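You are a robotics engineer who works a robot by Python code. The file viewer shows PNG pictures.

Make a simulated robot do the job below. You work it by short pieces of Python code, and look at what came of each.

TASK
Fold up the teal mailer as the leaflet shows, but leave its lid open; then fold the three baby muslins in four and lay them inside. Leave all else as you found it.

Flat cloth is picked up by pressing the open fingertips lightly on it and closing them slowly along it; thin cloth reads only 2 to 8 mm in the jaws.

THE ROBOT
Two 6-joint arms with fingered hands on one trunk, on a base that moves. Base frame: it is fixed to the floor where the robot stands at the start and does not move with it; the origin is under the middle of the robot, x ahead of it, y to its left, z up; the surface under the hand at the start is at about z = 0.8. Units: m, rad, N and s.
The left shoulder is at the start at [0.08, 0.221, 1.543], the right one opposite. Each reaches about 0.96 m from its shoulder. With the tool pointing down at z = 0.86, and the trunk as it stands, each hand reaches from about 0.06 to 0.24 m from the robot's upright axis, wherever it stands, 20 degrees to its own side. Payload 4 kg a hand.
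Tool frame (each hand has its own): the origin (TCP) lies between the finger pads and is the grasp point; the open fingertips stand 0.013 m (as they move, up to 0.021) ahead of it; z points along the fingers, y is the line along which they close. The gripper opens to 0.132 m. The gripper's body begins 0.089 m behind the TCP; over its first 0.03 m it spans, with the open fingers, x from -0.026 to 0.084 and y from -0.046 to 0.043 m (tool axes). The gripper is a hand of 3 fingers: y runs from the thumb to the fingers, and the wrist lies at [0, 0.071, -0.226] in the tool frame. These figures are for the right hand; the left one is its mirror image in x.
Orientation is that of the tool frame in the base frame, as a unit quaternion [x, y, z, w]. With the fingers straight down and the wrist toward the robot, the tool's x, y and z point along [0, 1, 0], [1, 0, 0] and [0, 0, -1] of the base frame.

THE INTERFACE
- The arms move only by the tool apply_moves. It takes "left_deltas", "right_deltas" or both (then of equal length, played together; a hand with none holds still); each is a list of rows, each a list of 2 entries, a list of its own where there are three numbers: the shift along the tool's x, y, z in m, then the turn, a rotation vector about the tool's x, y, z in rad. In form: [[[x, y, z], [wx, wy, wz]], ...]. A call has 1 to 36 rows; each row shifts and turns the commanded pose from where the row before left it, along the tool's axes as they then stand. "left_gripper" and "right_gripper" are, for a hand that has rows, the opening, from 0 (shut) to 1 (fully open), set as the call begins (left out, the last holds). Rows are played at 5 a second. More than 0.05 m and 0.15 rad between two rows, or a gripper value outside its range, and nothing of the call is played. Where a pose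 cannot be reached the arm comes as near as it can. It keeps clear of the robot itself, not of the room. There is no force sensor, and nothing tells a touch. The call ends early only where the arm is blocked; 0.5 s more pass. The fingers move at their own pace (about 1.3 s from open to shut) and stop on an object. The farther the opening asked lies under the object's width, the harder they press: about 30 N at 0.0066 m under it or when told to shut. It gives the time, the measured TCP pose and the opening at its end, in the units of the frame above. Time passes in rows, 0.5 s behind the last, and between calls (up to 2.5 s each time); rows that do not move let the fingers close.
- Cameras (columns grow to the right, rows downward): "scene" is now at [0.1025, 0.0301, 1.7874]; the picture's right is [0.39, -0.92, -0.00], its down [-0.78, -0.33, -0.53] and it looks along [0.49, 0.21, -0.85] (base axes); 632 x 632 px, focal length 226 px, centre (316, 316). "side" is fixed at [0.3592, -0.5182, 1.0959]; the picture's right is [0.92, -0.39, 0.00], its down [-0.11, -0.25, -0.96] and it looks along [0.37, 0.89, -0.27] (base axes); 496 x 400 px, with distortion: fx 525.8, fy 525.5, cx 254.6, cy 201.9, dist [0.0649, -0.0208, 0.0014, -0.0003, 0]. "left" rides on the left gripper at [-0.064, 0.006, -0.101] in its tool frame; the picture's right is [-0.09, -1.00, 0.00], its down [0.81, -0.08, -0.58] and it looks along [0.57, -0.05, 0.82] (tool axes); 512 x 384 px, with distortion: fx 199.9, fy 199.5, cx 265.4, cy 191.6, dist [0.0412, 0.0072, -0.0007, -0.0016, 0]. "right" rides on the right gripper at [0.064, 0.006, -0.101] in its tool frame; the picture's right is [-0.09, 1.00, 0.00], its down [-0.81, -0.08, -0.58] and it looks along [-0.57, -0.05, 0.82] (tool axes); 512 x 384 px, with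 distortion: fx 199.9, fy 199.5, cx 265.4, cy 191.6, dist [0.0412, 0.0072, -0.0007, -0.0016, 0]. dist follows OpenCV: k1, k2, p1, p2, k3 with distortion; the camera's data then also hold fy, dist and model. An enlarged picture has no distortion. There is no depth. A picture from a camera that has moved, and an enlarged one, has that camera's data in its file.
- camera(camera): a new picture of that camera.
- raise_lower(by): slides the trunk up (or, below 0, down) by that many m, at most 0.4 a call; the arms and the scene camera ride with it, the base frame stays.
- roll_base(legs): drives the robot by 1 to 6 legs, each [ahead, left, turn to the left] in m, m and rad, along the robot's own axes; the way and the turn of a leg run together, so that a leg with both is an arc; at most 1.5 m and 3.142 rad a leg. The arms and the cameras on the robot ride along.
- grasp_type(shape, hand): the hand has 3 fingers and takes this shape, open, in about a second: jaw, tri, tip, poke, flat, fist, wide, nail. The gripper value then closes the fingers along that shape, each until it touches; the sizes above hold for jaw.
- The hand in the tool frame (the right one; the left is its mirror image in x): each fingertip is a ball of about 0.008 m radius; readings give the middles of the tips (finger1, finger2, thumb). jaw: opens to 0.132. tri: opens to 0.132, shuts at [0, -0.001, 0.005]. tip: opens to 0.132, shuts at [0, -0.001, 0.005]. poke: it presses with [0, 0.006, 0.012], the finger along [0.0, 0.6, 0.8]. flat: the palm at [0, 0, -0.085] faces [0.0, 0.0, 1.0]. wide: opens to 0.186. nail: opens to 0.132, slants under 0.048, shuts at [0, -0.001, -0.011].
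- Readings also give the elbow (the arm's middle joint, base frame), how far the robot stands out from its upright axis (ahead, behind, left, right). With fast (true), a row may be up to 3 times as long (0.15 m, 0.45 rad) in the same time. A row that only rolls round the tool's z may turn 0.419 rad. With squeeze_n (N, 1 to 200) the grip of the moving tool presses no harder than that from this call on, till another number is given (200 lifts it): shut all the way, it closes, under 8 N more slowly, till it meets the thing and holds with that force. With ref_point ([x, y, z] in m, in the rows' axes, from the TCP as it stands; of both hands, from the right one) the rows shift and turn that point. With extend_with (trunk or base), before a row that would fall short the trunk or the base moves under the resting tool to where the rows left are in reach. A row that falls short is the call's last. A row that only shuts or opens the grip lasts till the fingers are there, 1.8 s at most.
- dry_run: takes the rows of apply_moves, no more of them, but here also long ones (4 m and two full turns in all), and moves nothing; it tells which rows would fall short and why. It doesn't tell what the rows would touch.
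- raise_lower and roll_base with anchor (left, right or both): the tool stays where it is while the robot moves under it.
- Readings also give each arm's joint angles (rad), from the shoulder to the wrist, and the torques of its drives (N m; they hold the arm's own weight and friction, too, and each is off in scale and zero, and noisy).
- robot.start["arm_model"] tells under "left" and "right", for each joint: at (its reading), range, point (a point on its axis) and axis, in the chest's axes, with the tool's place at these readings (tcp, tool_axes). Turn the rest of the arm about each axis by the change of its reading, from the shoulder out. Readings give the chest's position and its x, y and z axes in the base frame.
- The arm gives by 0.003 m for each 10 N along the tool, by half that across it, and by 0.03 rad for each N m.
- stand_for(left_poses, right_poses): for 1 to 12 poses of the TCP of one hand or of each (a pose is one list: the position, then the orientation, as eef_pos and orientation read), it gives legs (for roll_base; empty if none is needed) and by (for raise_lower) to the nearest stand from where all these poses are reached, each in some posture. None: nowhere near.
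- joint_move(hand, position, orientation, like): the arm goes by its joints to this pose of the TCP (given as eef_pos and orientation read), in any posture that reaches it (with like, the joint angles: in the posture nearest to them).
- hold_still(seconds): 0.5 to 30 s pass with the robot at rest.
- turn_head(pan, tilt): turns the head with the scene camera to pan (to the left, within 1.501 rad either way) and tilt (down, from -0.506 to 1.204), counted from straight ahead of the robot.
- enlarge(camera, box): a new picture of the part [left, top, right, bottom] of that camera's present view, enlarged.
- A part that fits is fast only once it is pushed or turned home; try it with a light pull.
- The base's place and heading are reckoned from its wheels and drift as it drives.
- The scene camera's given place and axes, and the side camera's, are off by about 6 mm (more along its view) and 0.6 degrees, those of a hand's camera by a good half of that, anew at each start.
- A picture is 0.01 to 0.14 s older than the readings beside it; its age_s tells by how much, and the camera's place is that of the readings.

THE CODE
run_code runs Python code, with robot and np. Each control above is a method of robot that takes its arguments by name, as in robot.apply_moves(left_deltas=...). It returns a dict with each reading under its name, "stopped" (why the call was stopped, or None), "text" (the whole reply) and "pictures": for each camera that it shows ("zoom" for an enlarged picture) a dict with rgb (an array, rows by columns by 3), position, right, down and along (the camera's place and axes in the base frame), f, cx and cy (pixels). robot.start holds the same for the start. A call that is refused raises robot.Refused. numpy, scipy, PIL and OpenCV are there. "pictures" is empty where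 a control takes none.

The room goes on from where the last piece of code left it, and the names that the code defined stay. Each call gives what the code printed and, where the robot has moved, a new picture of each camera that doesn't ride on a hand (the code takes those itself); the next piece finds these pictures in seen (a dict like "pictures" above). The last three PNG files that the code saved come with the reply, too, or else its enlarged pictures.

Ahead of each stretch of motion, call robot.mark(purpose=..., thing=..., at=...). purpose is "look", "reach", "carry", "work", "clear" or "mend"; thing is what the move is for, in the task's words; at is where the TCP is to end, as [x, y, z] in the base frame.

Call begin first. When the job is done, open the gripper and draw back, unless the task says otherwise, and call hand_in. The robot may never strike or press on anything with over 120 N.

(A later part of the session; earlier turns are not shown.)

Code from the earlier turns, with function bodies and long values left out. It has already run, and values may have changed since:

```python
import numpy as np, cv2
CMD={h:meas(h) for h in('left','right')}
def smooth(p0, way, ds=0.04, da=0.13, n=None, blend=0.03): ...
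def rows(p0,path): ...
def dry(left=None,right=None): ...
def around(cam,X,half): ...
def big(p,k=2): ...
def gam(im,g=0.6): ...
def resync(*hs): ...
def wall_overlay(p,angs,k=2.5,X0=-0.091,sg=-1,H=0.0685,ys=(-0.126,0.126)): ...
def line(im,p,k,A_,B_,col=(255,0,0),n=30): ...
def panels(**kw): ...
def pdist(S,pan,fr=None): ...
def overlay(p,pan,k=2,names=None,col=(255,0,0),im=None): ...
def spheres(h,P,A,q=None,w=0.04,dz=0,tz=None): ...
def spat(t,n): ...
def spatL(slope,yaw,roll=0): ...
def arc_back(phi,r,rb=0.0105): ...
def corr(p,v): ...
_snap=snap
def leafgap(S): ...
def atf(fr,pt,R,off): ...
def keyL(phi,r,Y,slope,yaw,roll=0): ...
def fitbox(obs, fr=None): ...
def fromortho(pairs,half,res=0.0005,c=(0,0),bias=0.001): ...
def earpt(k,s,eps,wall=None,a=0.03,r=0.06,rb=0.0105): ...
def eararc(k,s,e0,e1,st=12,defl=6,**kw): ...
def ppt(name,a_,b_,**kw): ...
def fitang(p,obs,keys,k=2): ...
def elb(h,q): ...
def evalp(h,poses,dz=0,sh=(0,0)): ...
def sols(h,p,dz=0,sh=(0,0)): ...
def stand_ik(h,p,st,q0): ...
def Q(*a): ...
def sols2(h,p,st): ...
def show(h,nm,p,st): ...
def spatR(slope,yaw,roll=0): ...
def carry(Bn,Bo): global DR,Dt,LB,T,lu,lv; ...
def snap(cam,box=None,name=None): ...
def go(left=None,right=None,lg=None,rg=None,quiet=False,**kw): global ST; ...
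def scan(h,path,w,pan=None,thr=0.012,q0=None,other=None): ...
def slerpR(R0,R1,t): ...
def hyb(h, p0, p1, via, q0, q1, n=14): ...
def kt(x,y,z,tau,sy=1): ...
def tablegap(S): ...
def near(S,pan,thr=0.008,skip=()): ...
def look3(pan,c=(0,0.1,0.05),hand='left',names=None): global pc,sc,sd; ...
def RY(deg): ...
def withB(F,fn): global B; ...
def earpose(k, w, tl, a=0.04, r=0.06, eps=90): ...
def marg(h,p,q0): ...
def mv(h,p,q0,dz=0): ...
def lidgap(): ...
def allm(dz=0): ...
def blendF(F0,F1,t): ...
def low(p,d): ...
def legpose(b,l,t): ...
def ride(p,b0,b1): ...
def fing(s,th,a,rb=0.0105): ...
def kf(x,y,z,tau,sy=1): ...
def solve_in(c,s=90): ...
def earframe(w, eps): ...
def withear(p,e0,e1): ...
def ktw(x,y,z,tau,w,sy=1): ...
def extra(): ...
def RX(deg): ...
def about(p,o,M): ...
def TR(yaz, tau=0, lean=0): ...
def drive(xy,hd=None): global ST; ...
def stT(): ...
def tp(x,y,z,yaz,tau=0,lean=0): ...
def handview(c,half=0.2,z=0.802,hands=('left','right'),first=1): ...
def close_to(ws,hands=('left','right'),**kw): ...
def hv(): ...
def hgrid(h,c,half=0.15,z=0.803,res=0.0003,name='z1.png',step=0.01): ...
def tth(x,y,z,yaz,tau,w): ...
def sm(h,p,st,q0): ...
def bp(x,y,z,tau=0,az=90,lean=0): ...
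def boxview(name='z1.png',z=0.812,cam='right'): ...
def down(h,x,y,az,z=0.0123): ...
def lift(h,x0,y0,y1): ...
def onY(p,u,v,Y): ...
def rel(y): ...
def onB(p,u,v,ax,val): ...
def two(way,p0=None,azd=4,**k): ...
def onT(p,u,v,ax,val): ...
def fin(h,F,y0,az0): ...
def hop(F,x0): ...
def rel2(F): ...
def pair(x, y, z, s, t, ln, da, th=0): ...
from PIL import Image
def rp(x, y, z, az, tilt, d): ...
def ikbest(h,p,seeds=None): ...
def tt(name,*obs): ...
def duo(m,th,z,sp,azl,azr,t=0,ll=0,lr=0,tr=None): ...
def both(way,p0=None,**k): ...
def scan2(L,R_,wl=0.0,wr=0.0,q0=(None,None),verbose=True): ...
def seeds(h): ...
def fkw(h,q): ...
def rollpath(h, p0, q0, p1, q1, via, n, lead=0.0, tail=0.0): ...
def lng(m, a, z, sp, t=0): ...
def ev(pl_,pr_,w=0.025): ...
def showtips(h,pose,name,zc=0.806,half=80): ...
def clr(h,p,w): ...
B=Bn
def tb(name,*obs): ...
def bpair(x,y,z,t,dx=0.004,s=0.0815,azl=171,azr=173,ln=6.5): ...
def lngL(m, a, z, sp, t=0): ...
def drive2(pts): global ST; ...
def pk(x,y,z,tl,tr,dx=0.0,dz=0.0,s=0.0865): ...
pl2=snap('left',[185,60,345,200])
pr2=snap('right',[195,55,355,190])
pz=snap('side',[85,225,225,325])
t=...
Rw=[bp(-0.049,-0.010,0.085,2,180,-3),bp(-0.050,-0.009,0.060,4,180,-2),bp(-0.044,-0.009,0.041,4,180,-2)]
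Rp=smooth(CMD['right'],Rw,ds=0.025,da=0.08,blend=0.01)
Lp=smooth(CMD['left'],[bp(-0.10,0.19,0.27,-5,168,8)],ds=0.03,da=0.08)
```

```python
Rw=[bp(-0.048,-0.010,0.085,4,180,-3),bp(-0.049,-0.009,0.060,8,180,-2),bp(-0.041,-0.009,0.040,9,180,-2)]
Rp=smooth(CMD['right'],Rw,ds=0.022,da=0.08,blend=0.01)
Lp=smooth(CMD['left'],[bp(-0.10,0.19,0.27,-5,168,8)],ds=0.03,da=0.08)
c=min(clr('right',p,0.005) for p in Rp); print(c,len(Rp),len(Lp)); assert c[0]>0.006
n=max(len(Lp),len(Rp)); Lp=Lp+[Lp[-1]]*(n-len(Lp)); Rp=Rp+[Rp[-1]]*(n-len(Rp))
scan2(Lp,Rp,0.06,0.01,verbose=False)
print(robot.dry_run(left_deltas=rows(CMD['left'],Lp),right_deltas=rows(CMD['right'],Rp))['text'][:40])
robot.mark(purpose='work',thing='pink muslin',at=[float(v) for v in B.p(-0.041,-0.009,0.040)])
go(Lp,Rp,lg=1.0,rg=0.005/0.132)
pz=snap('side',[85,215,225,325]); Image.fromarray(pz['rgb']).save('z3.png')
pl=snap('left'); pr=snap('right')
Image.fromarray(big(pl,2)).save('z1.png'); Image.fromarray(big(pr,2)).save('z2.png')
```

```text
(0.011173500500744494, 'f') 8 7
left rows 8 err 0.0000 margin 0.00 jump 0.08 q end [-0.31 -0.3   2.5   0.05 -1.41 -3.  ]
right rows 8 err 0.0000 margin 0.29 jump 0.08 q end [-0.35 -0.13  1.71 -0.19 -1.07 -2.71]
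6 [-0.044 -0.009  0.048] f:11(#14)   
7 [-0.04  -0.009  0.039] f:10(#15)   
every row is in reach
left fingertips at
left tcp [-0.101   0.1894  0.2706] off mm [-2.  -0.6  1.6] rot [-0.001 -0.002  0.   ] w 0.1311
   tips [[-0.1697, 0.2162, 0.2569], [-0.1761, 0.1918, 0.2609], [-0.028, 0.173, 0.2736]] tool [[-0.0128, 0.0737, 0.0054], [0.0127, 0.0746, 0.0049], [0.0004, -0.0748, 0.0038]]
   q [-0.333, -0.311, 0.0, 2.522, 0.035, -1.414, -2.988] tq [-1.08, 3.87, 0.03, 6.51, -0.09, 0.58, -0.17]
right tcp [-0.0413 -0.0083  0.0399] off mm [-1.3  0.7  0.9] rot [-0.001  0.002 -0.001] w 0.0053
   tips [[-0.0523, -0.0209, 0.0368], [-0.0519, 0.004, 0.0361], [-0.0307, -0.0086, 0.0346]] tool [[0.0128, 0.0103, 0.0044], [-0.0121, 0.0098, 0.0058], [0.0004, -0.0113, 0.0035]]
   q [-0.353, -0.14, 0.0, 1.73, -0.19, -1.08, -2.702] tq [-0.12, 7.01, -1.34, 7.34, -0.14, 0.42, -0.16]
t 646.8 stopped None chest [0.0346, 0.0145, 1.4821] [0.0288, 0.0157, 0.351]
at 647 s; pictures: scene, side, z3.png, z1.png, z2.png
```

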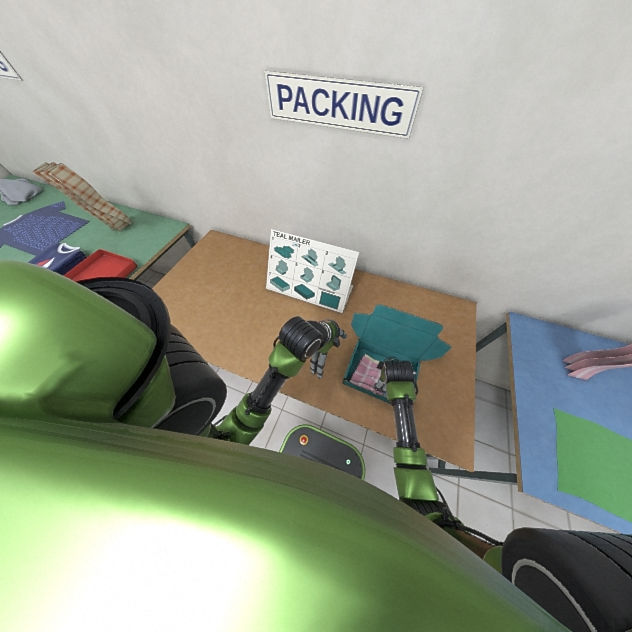

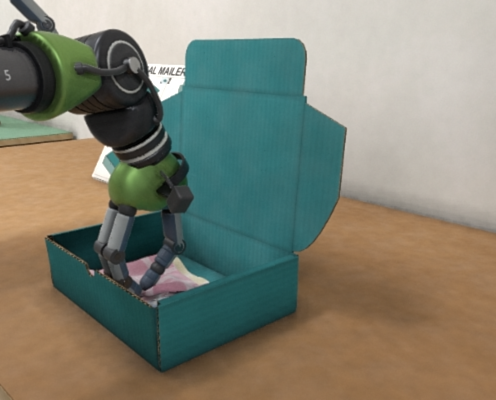

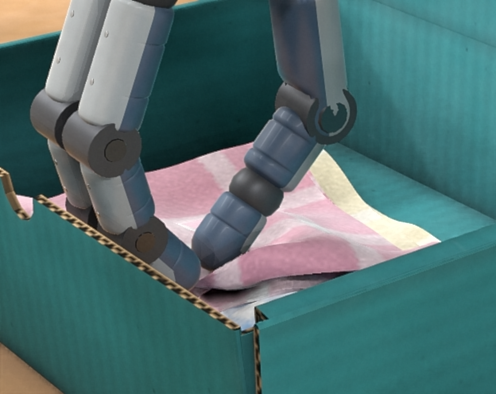

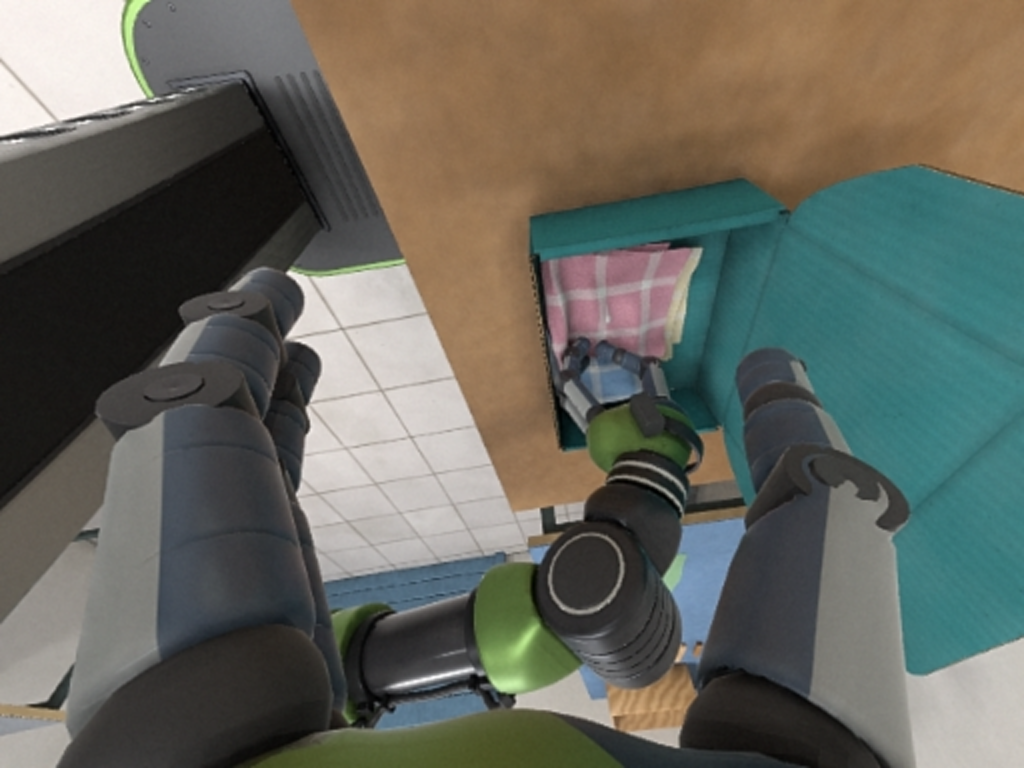

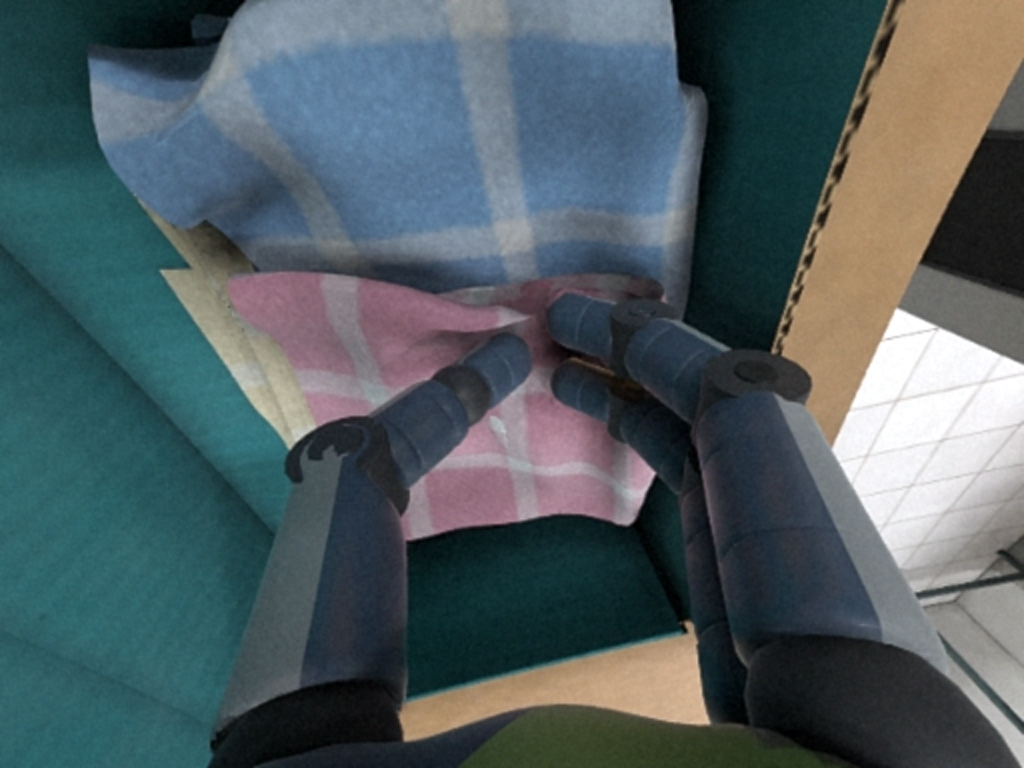

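```python
Rp=smooth(CMD['right'],[bp(-0.039,-0.010,0.075,7,180,-2),bp(-0.035,-0.03,0.155,0,180,-4)],ds=0.03,da=0.08,blend=0.015)
c=min(clr('right',p,0.005) for p in Rp); print(c,len(Rp)); assert c[0]>0.006
robot.mark(purpose='clear',thing='pink muslin',at=[float(v) for v in B.p(-0.035,-0.03,0.155)])
go(None,Rp)
pz=snap('side',[85,225,225,325]); Image.fromarray(pz['rgb']).save('z3.png')
ps=snap('scene',around('scene',B.p(0.0,0.01,0.04),32)); Image.fromarray(ps['rgb']).save('z1.png')
pr2=snap('right',[165,20,365,200]); Image.fromarray(pr2['rgb']).save('z2.png')
```

```text
(0.018773756151886506, 'f') 5
left tcp [-0.1009  0.1892  0.2706] off mm [-1.9 -0.9  1.6] rot [-0.001 -0.002  0.   ] w 0.1311
   tips [[-0.1696, 0.2159, 0.2569], [-0.176, 0.1916, 0.2609], [-0.0278, 0.1727, 0.2736]] tool [[-0.0128, 0.0737, 0.0054], [0.0127, 0.0746, 0.0049], [0.0004, -0.0748, 0.0038]]
   q [-0.333, -0.311, 0.0, 2.522, 0.035, -1.414, -2.988] tq [-1.03, 3.42, -0.09, 6.44, -0.02, 0.63, -0.15]
right tcp [-0.0353 -0.0295  0.155 ] off mm [-1.3  0.5  1. ] rot [0.002 0.002 0.001] w 0.0053
   tips [[-0.0456, -0.0419, 0.1497], [-0.0452, -0.017, 0.1501], [-0.023, -0.029, 0.1509]] tool [[0.0128, 0.0103, 0.0044], [-0.0121, 0.0098, 0.0058], [-0.0002, -0.0123, 0.0041]]
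   q [-0.295, -0.227, 0.0, 2.119, -0.161, -1.211, -2.793] tq [-0.79, 6.56, -1.12, 6.78, -0.28, 0.51, -0.07]
t 648.3 stopped None chest [0.0346, 0.0144, 1.4821] [0.0289, 0.0157, 0.351]
at 648 s; pictures: scene, side, z3.png, z1.png, z2.png
```

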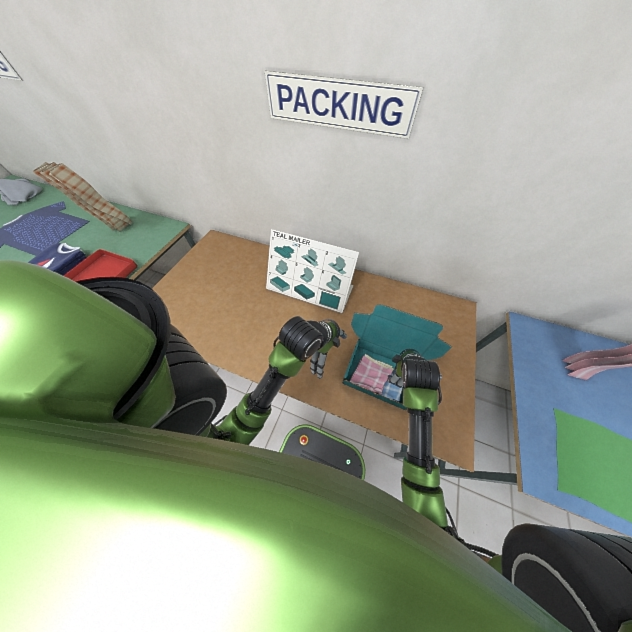

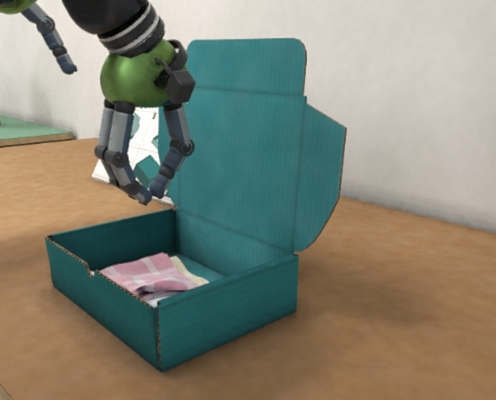

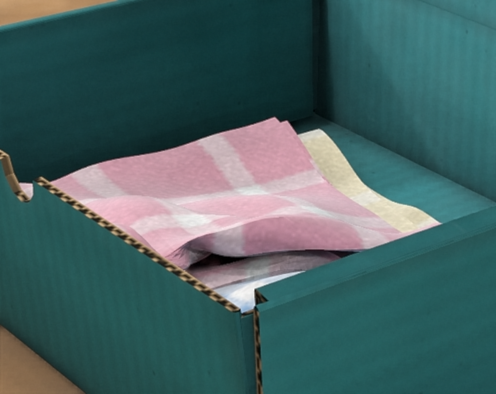

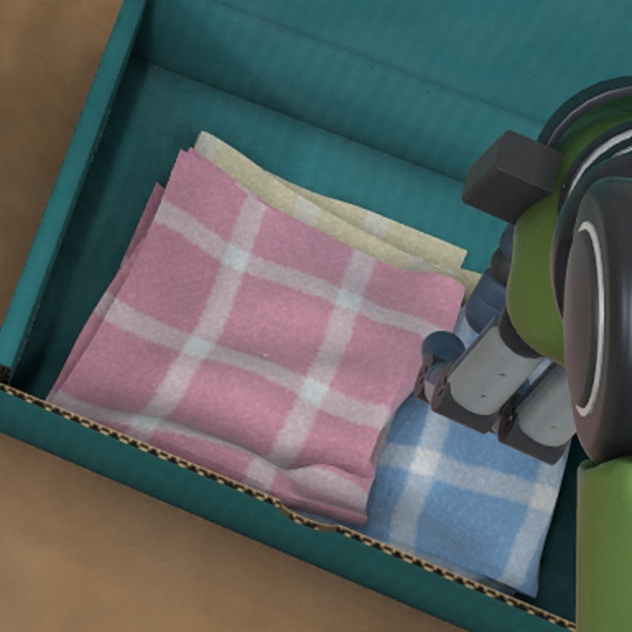

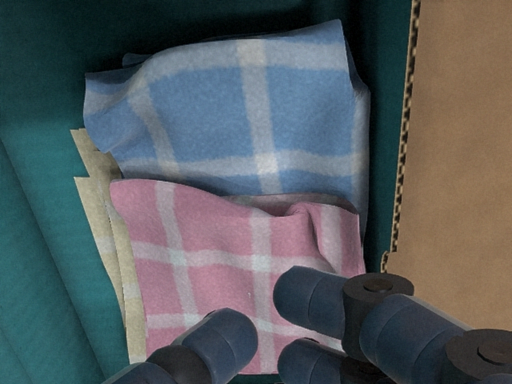

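```python
tb('edge stripe mid',(pr2,260,208),(pz,230,228),(ps,388,418))
tb('kink',(pr2,300,208),(pz,176,250),(ps,374,468))
tb('cross d',(pr2,261,263),(ps,314,390),(pz,188,218))
tb('top right corner',(pr2,110,182),(ps,463,284))
tb('top left',(ps,192,149),(pz,288,121))
tb('fold right',(pr2,359,214),(ps,366,523))
print('bottom left',onB(ps,158,184,2,0.016))
print('blue right corners',onB(pr2,84,73,2,0.02),onB(pr2,340,20,2,0.025),onB(pr2,125,55,2,0.01))
```

```text
edge stripe mid [-0.0365 -0.0238  0.0408] [ 4.7 18.8 17.7]
kink [-0.0565 -0.0231  0.0395] [ 1.  19.4 16.3]
cross d [-0.0348  0.0062  0.034 ] [ 1.3 16.8 18.4]
top right corner [ 0.0371 -0.0403  0.0311] [7.8 9.5]
top left [0.0525 0.0814 0.0218] [8.1 8.7]
fold right [-0.0799 -0.0253  0.0611] [3.2 3.8]
bottom left [0.037 0.088 0.016]
blue right corners [ 0.034 -0.085  0.02 ] [-0.076 -0.093  0.025] [ 0.017 -0.089  0.01 ]
at 648 s; pictures: none, as the robot has not moved
```

```python
Rp=smooth(CMD['right'],[bp(-0.09,-0.17,0.27,-3,186,-6)],ds=0.035,da=0.08)
c=min(clr('right',p,0.132) for p in Rp); print(c,len(Rp)); assert c[0]>0.02
t=robot.dry_run(right_deltas=rows(CMD['right'],Rp))['text']; print(t[:200]); assert 'every row is in reach' in t
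robot.mark(purpose='clear',thing='teal mailer',at=[float(v) for v in B.p(-0.09,-0.17,0.27)])
go(None,Rp,rg=1.0)
ps=snap('scene',around('scene',B.p(0.02,0.0,0.08),55)); Image.fromarray(ps['rgb']).save('z1.png')
pf=snap('scene',[258,218,368,328]); Image.fromarray(pf['rgb']).save('z2.png')
pz=snap('side',[30,25,400,385]); Image.fromarray(pz['rgb']).save('z3.png')
```

```text
(0.05740112237817734, 'lid') 7
right hand would fall short: row 3, 4, 5, 6, 7 (row 3: joint 6 at its end (1 is at the shoulder); short by 0.009 m and 0.017 rad; another posture of the arm reaches the last pose; with extend_with the
Traceback (most recent call last):
  File "code388", line 3, in <module>
    t=robot.dry_run(right_deltas=rows(CMD['right'],Rp))['text']; print(t[:200]); assert 'every row is in reach' in t
                                                                                        ^^^^^^^^^^^^^^^^^^^^^^^^^^^^
AssertionError
at 648 s; pictures: scene, side
```

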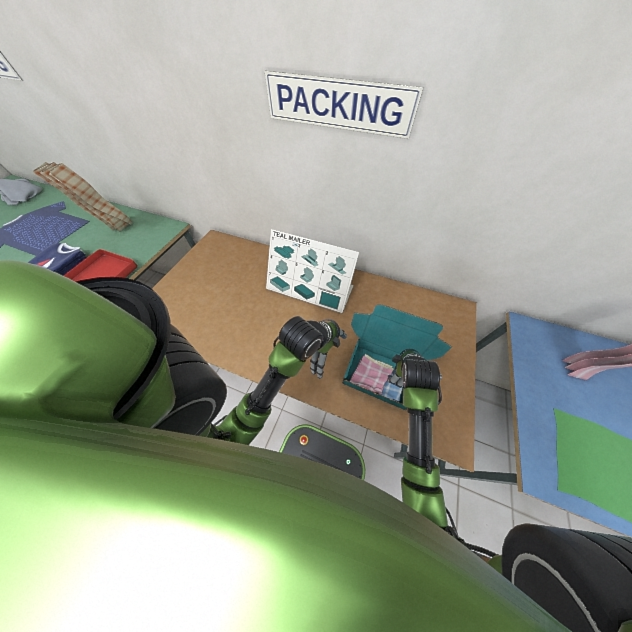

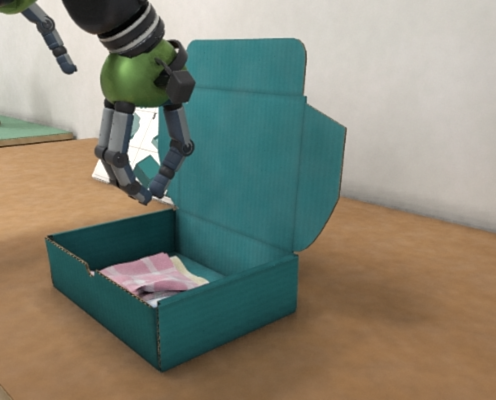

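```python
for az,t,ln in [(165,-10,-6),(160,-15,-6),(170,-15,-4),(155,-10,-8)]:
    Rp=smooth(CMD['right'],[bp(-0.085,-0.15,0.27,t,az,ln)],ds=0.035,da=0.08)
    print(az,t,ln,min(clr('right',p,0.132) for p in Rp),robot.dry_run(right_deltas=rows(CMD['right'],Rp))['text'][:90].split('\n')[0])
for i,b in enumerate(([262,222,366,326],[300,240,360,300],[262,262,352,318])):
    Image.fromarray(snap('scene',b)['rgb']).save('z%d.png'%(i+1))
```

```text
165 -10 -6 (0.05802457958274327, 'lid') right hand would fall short: row 6 (row 6: joint 3 at its end (1 is at the shoulder); shor
160 -15 -6 (0.05704510482633216, 'lid') right hand would fall short: row 7 (row 7: joint 3 at its end (1 is at the shoulder); shor
170 -15 -4 (0.05804053938934226, 'lid') right hand would fall short: row 6 (row 6: joint 3 at its end (1 is at the shoulder); shor
155 -10 -8 (0.0570401193494818, 'lid') right hand would fall short: row 7 (row 7: joint 3 at its end (1 is at the shoulder); shor
at 648 s; pictures: scene, side, z1.png, z2.png, z3.png
```

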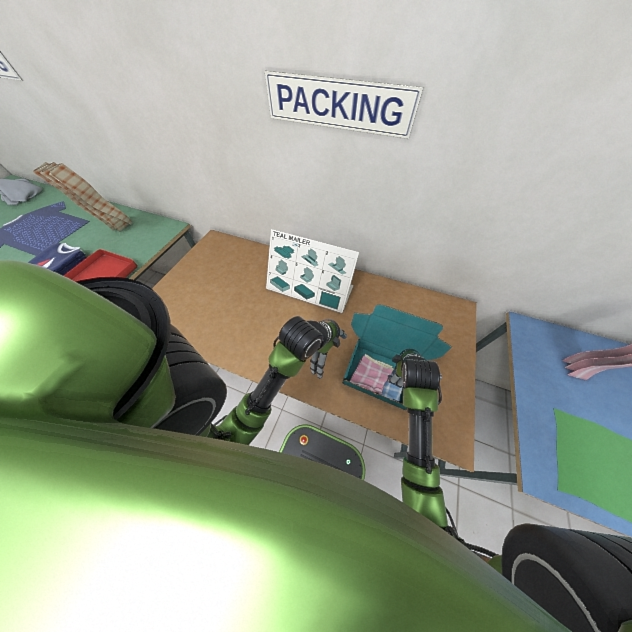

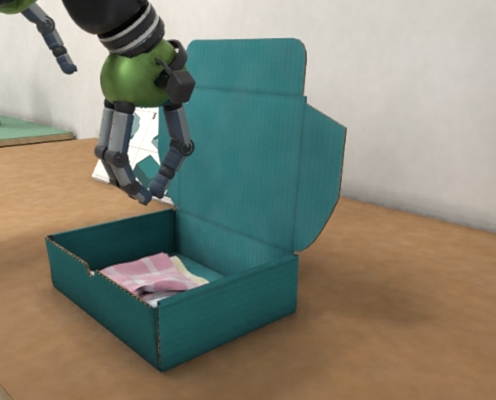

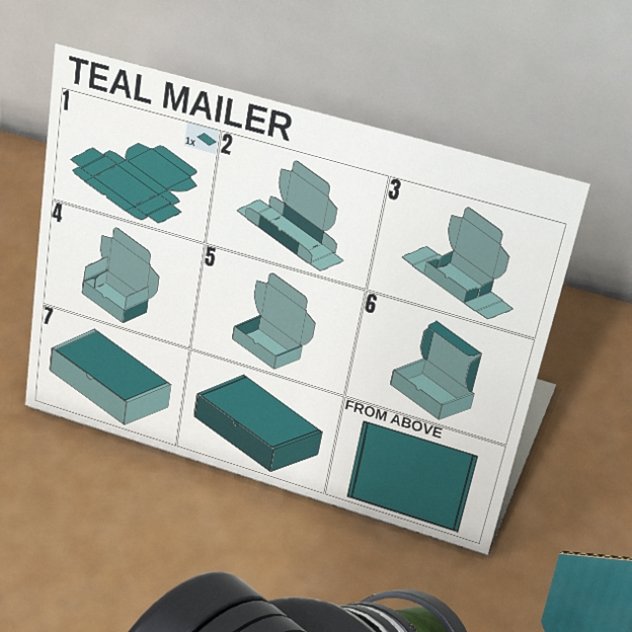

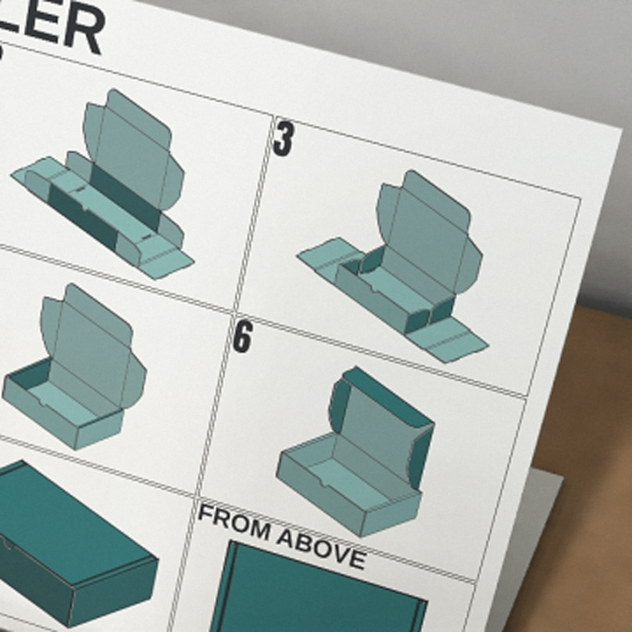

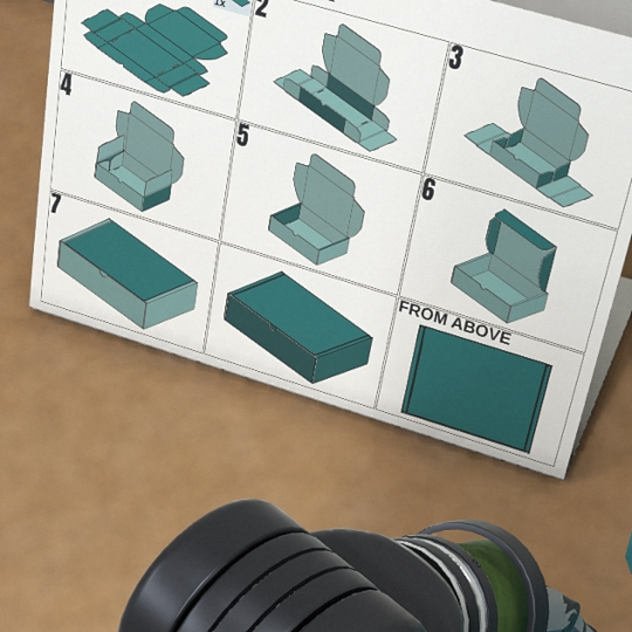

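```python
best=None
for x,y,z,az,t,ln in [(-0.075,-0.13,0.25,160,-15,-6),(-0.07,-0.12,0.245,160,-15,-6),(-0.06,-0.11,0.24,162,-15,-6),(-0.06,-0.08,0.24,165,-12,-6)]:
    Rp=smooth(CMD['right'],[bp(x,y,z,t,az,ln)],ds=0.03,da=0.08)
    tx=robot.dry_run(right_deltas=rows(CMD['right'],Rp))['text']; c=min(clr('right',p,0.132) for p in Rp)
    print(x,y,z,c,tx[:60].split('\n')[0])
    if 'every row is in reach' in tx and c[0]>0.03: best=(Rp,(x,y,z)); break
assert best
robot.mark(purpose='clear',thing='teal mailer',at=[float(v) for v in B.p(*best[1])])
go(None,best[0],rg=1.0)
ps=snap('scene',around('scene',B.p(0.02,0.0,0.07),50)); Image.fromarray(ps['rgb']).save('z1.png')
pr=snap('right'); Image.fromarray(big(pr,2)).save('z2.png')
pz=snap('side',[30,25,400,385]); Image.fromarray(pz['rgb']).save('z3.png')
```

```text
-0.075 -0.13 0.25 (0.05606968300667629, 'lid') every row is in reach
left tcp [-0.1014  0.189   0.2708] off mm [-2.4 -1.   1.8] rot [ 0.002 -0.003  0.   ] w 0.1311
   tips [[-0.1701, 0.2158, 0.2571], [-0.1766, 0.1915, 0.261], [-0.0284, 0.1726, 0.2738]] tool [[-0.0128, 0.0737, 0.0054], [0.0127, 0.0746, 0.0049], [0.0004, -0.0748, 0.0038]]
   q [-0.333, -0.311, 0.0, 2.522, 0.035, -1.414, -2.988] tq [-0.89, 3.23, 0.0, 6.81, -0.08, 0.59, -0.14]
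right tcp [-0.076  -0.1295  0.2502] off mm [-2.   0.5  1.2] rot [ 0.001  0.001 -0.001] w 0.1299
   tips [[-0.1455, -0.1164, 0.225], [-0.1378, -0.0938, 0.2275], [-0.0068, -0.154, 0.2657]] tool [[0.0121, 0.0739, 0.0052], [-0.0119, 0.0738, 0.0051], [-0.0003, -0.0749, 0.004]]
   q [-0.133, -0.492, 0.0, 2.515, -0.37, -1.127, -2.611] tq [-0.46, 0.51, -1.22, 7.38, -0.4, 0.59, -0.01]
t 650.1 stopped None chest [0.0341, 0.014, 1.4821] [0.0289, 0.0157, 0.351]
at 650 s; pictures: scene, side, z1.png, z2.png, z3.png
```

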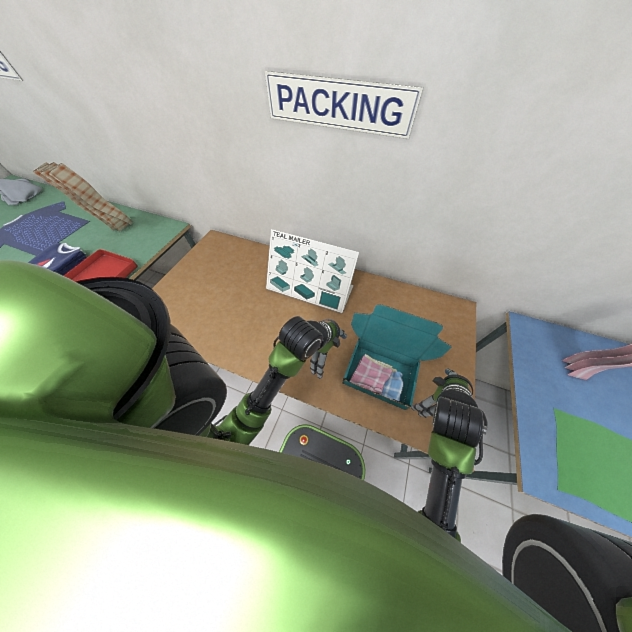

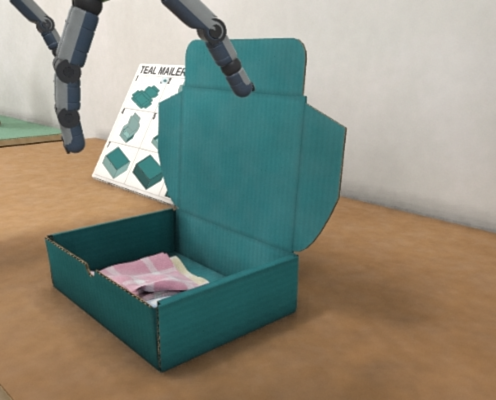

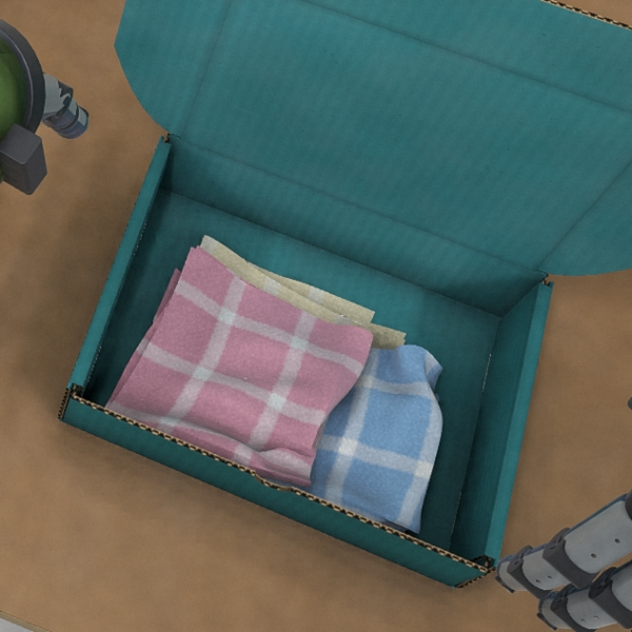

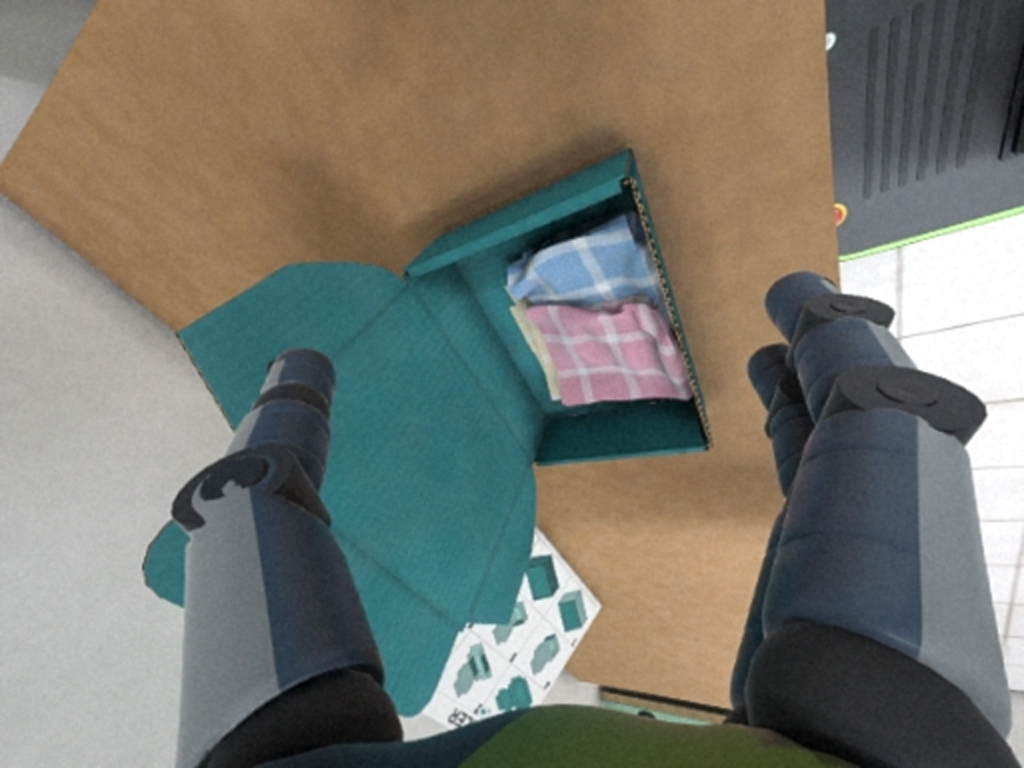

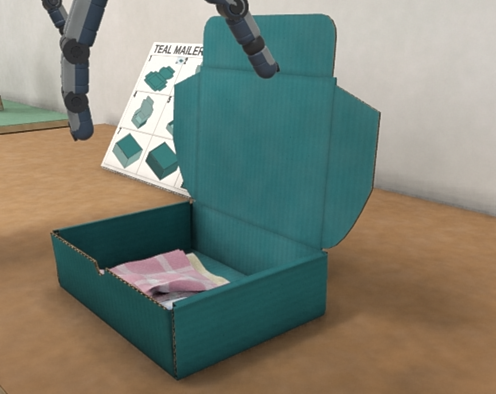

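```python
Image.fromarray(snap('scene',[378,362,420,404])['rgb']).save('z1.png')
Image.fromarray(snap('right',[235,75,365,175])['rgb']).save('z2.png')
a=robot.start['pictures']['side']['rgb']; b=_snap('side',None,None)['rgb']
Image.fromarray(np.concatenate([a,b],1)).save('z3.png')
```

```text
at 650 s; pictures: z1.png, z2.png, z3.png
```

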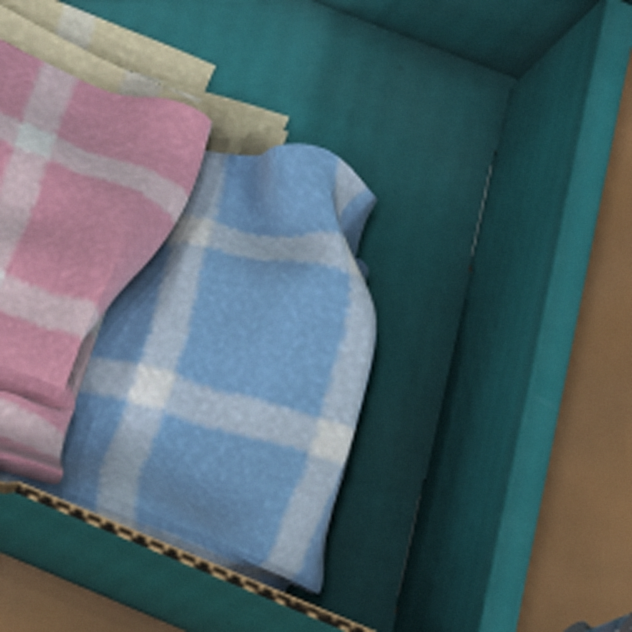

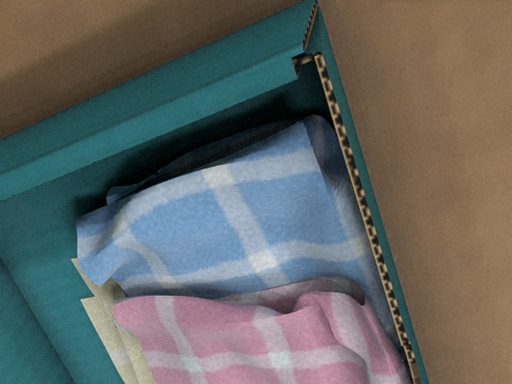

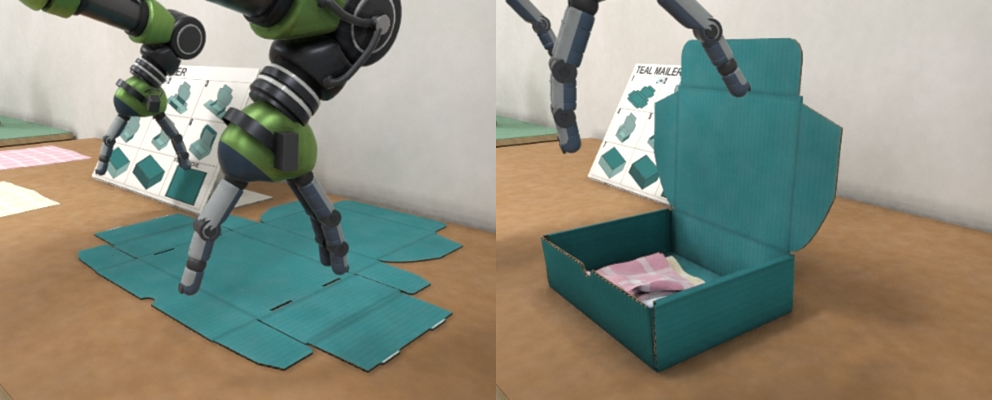

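Request:
hand_in()

```text
Handed in.
```

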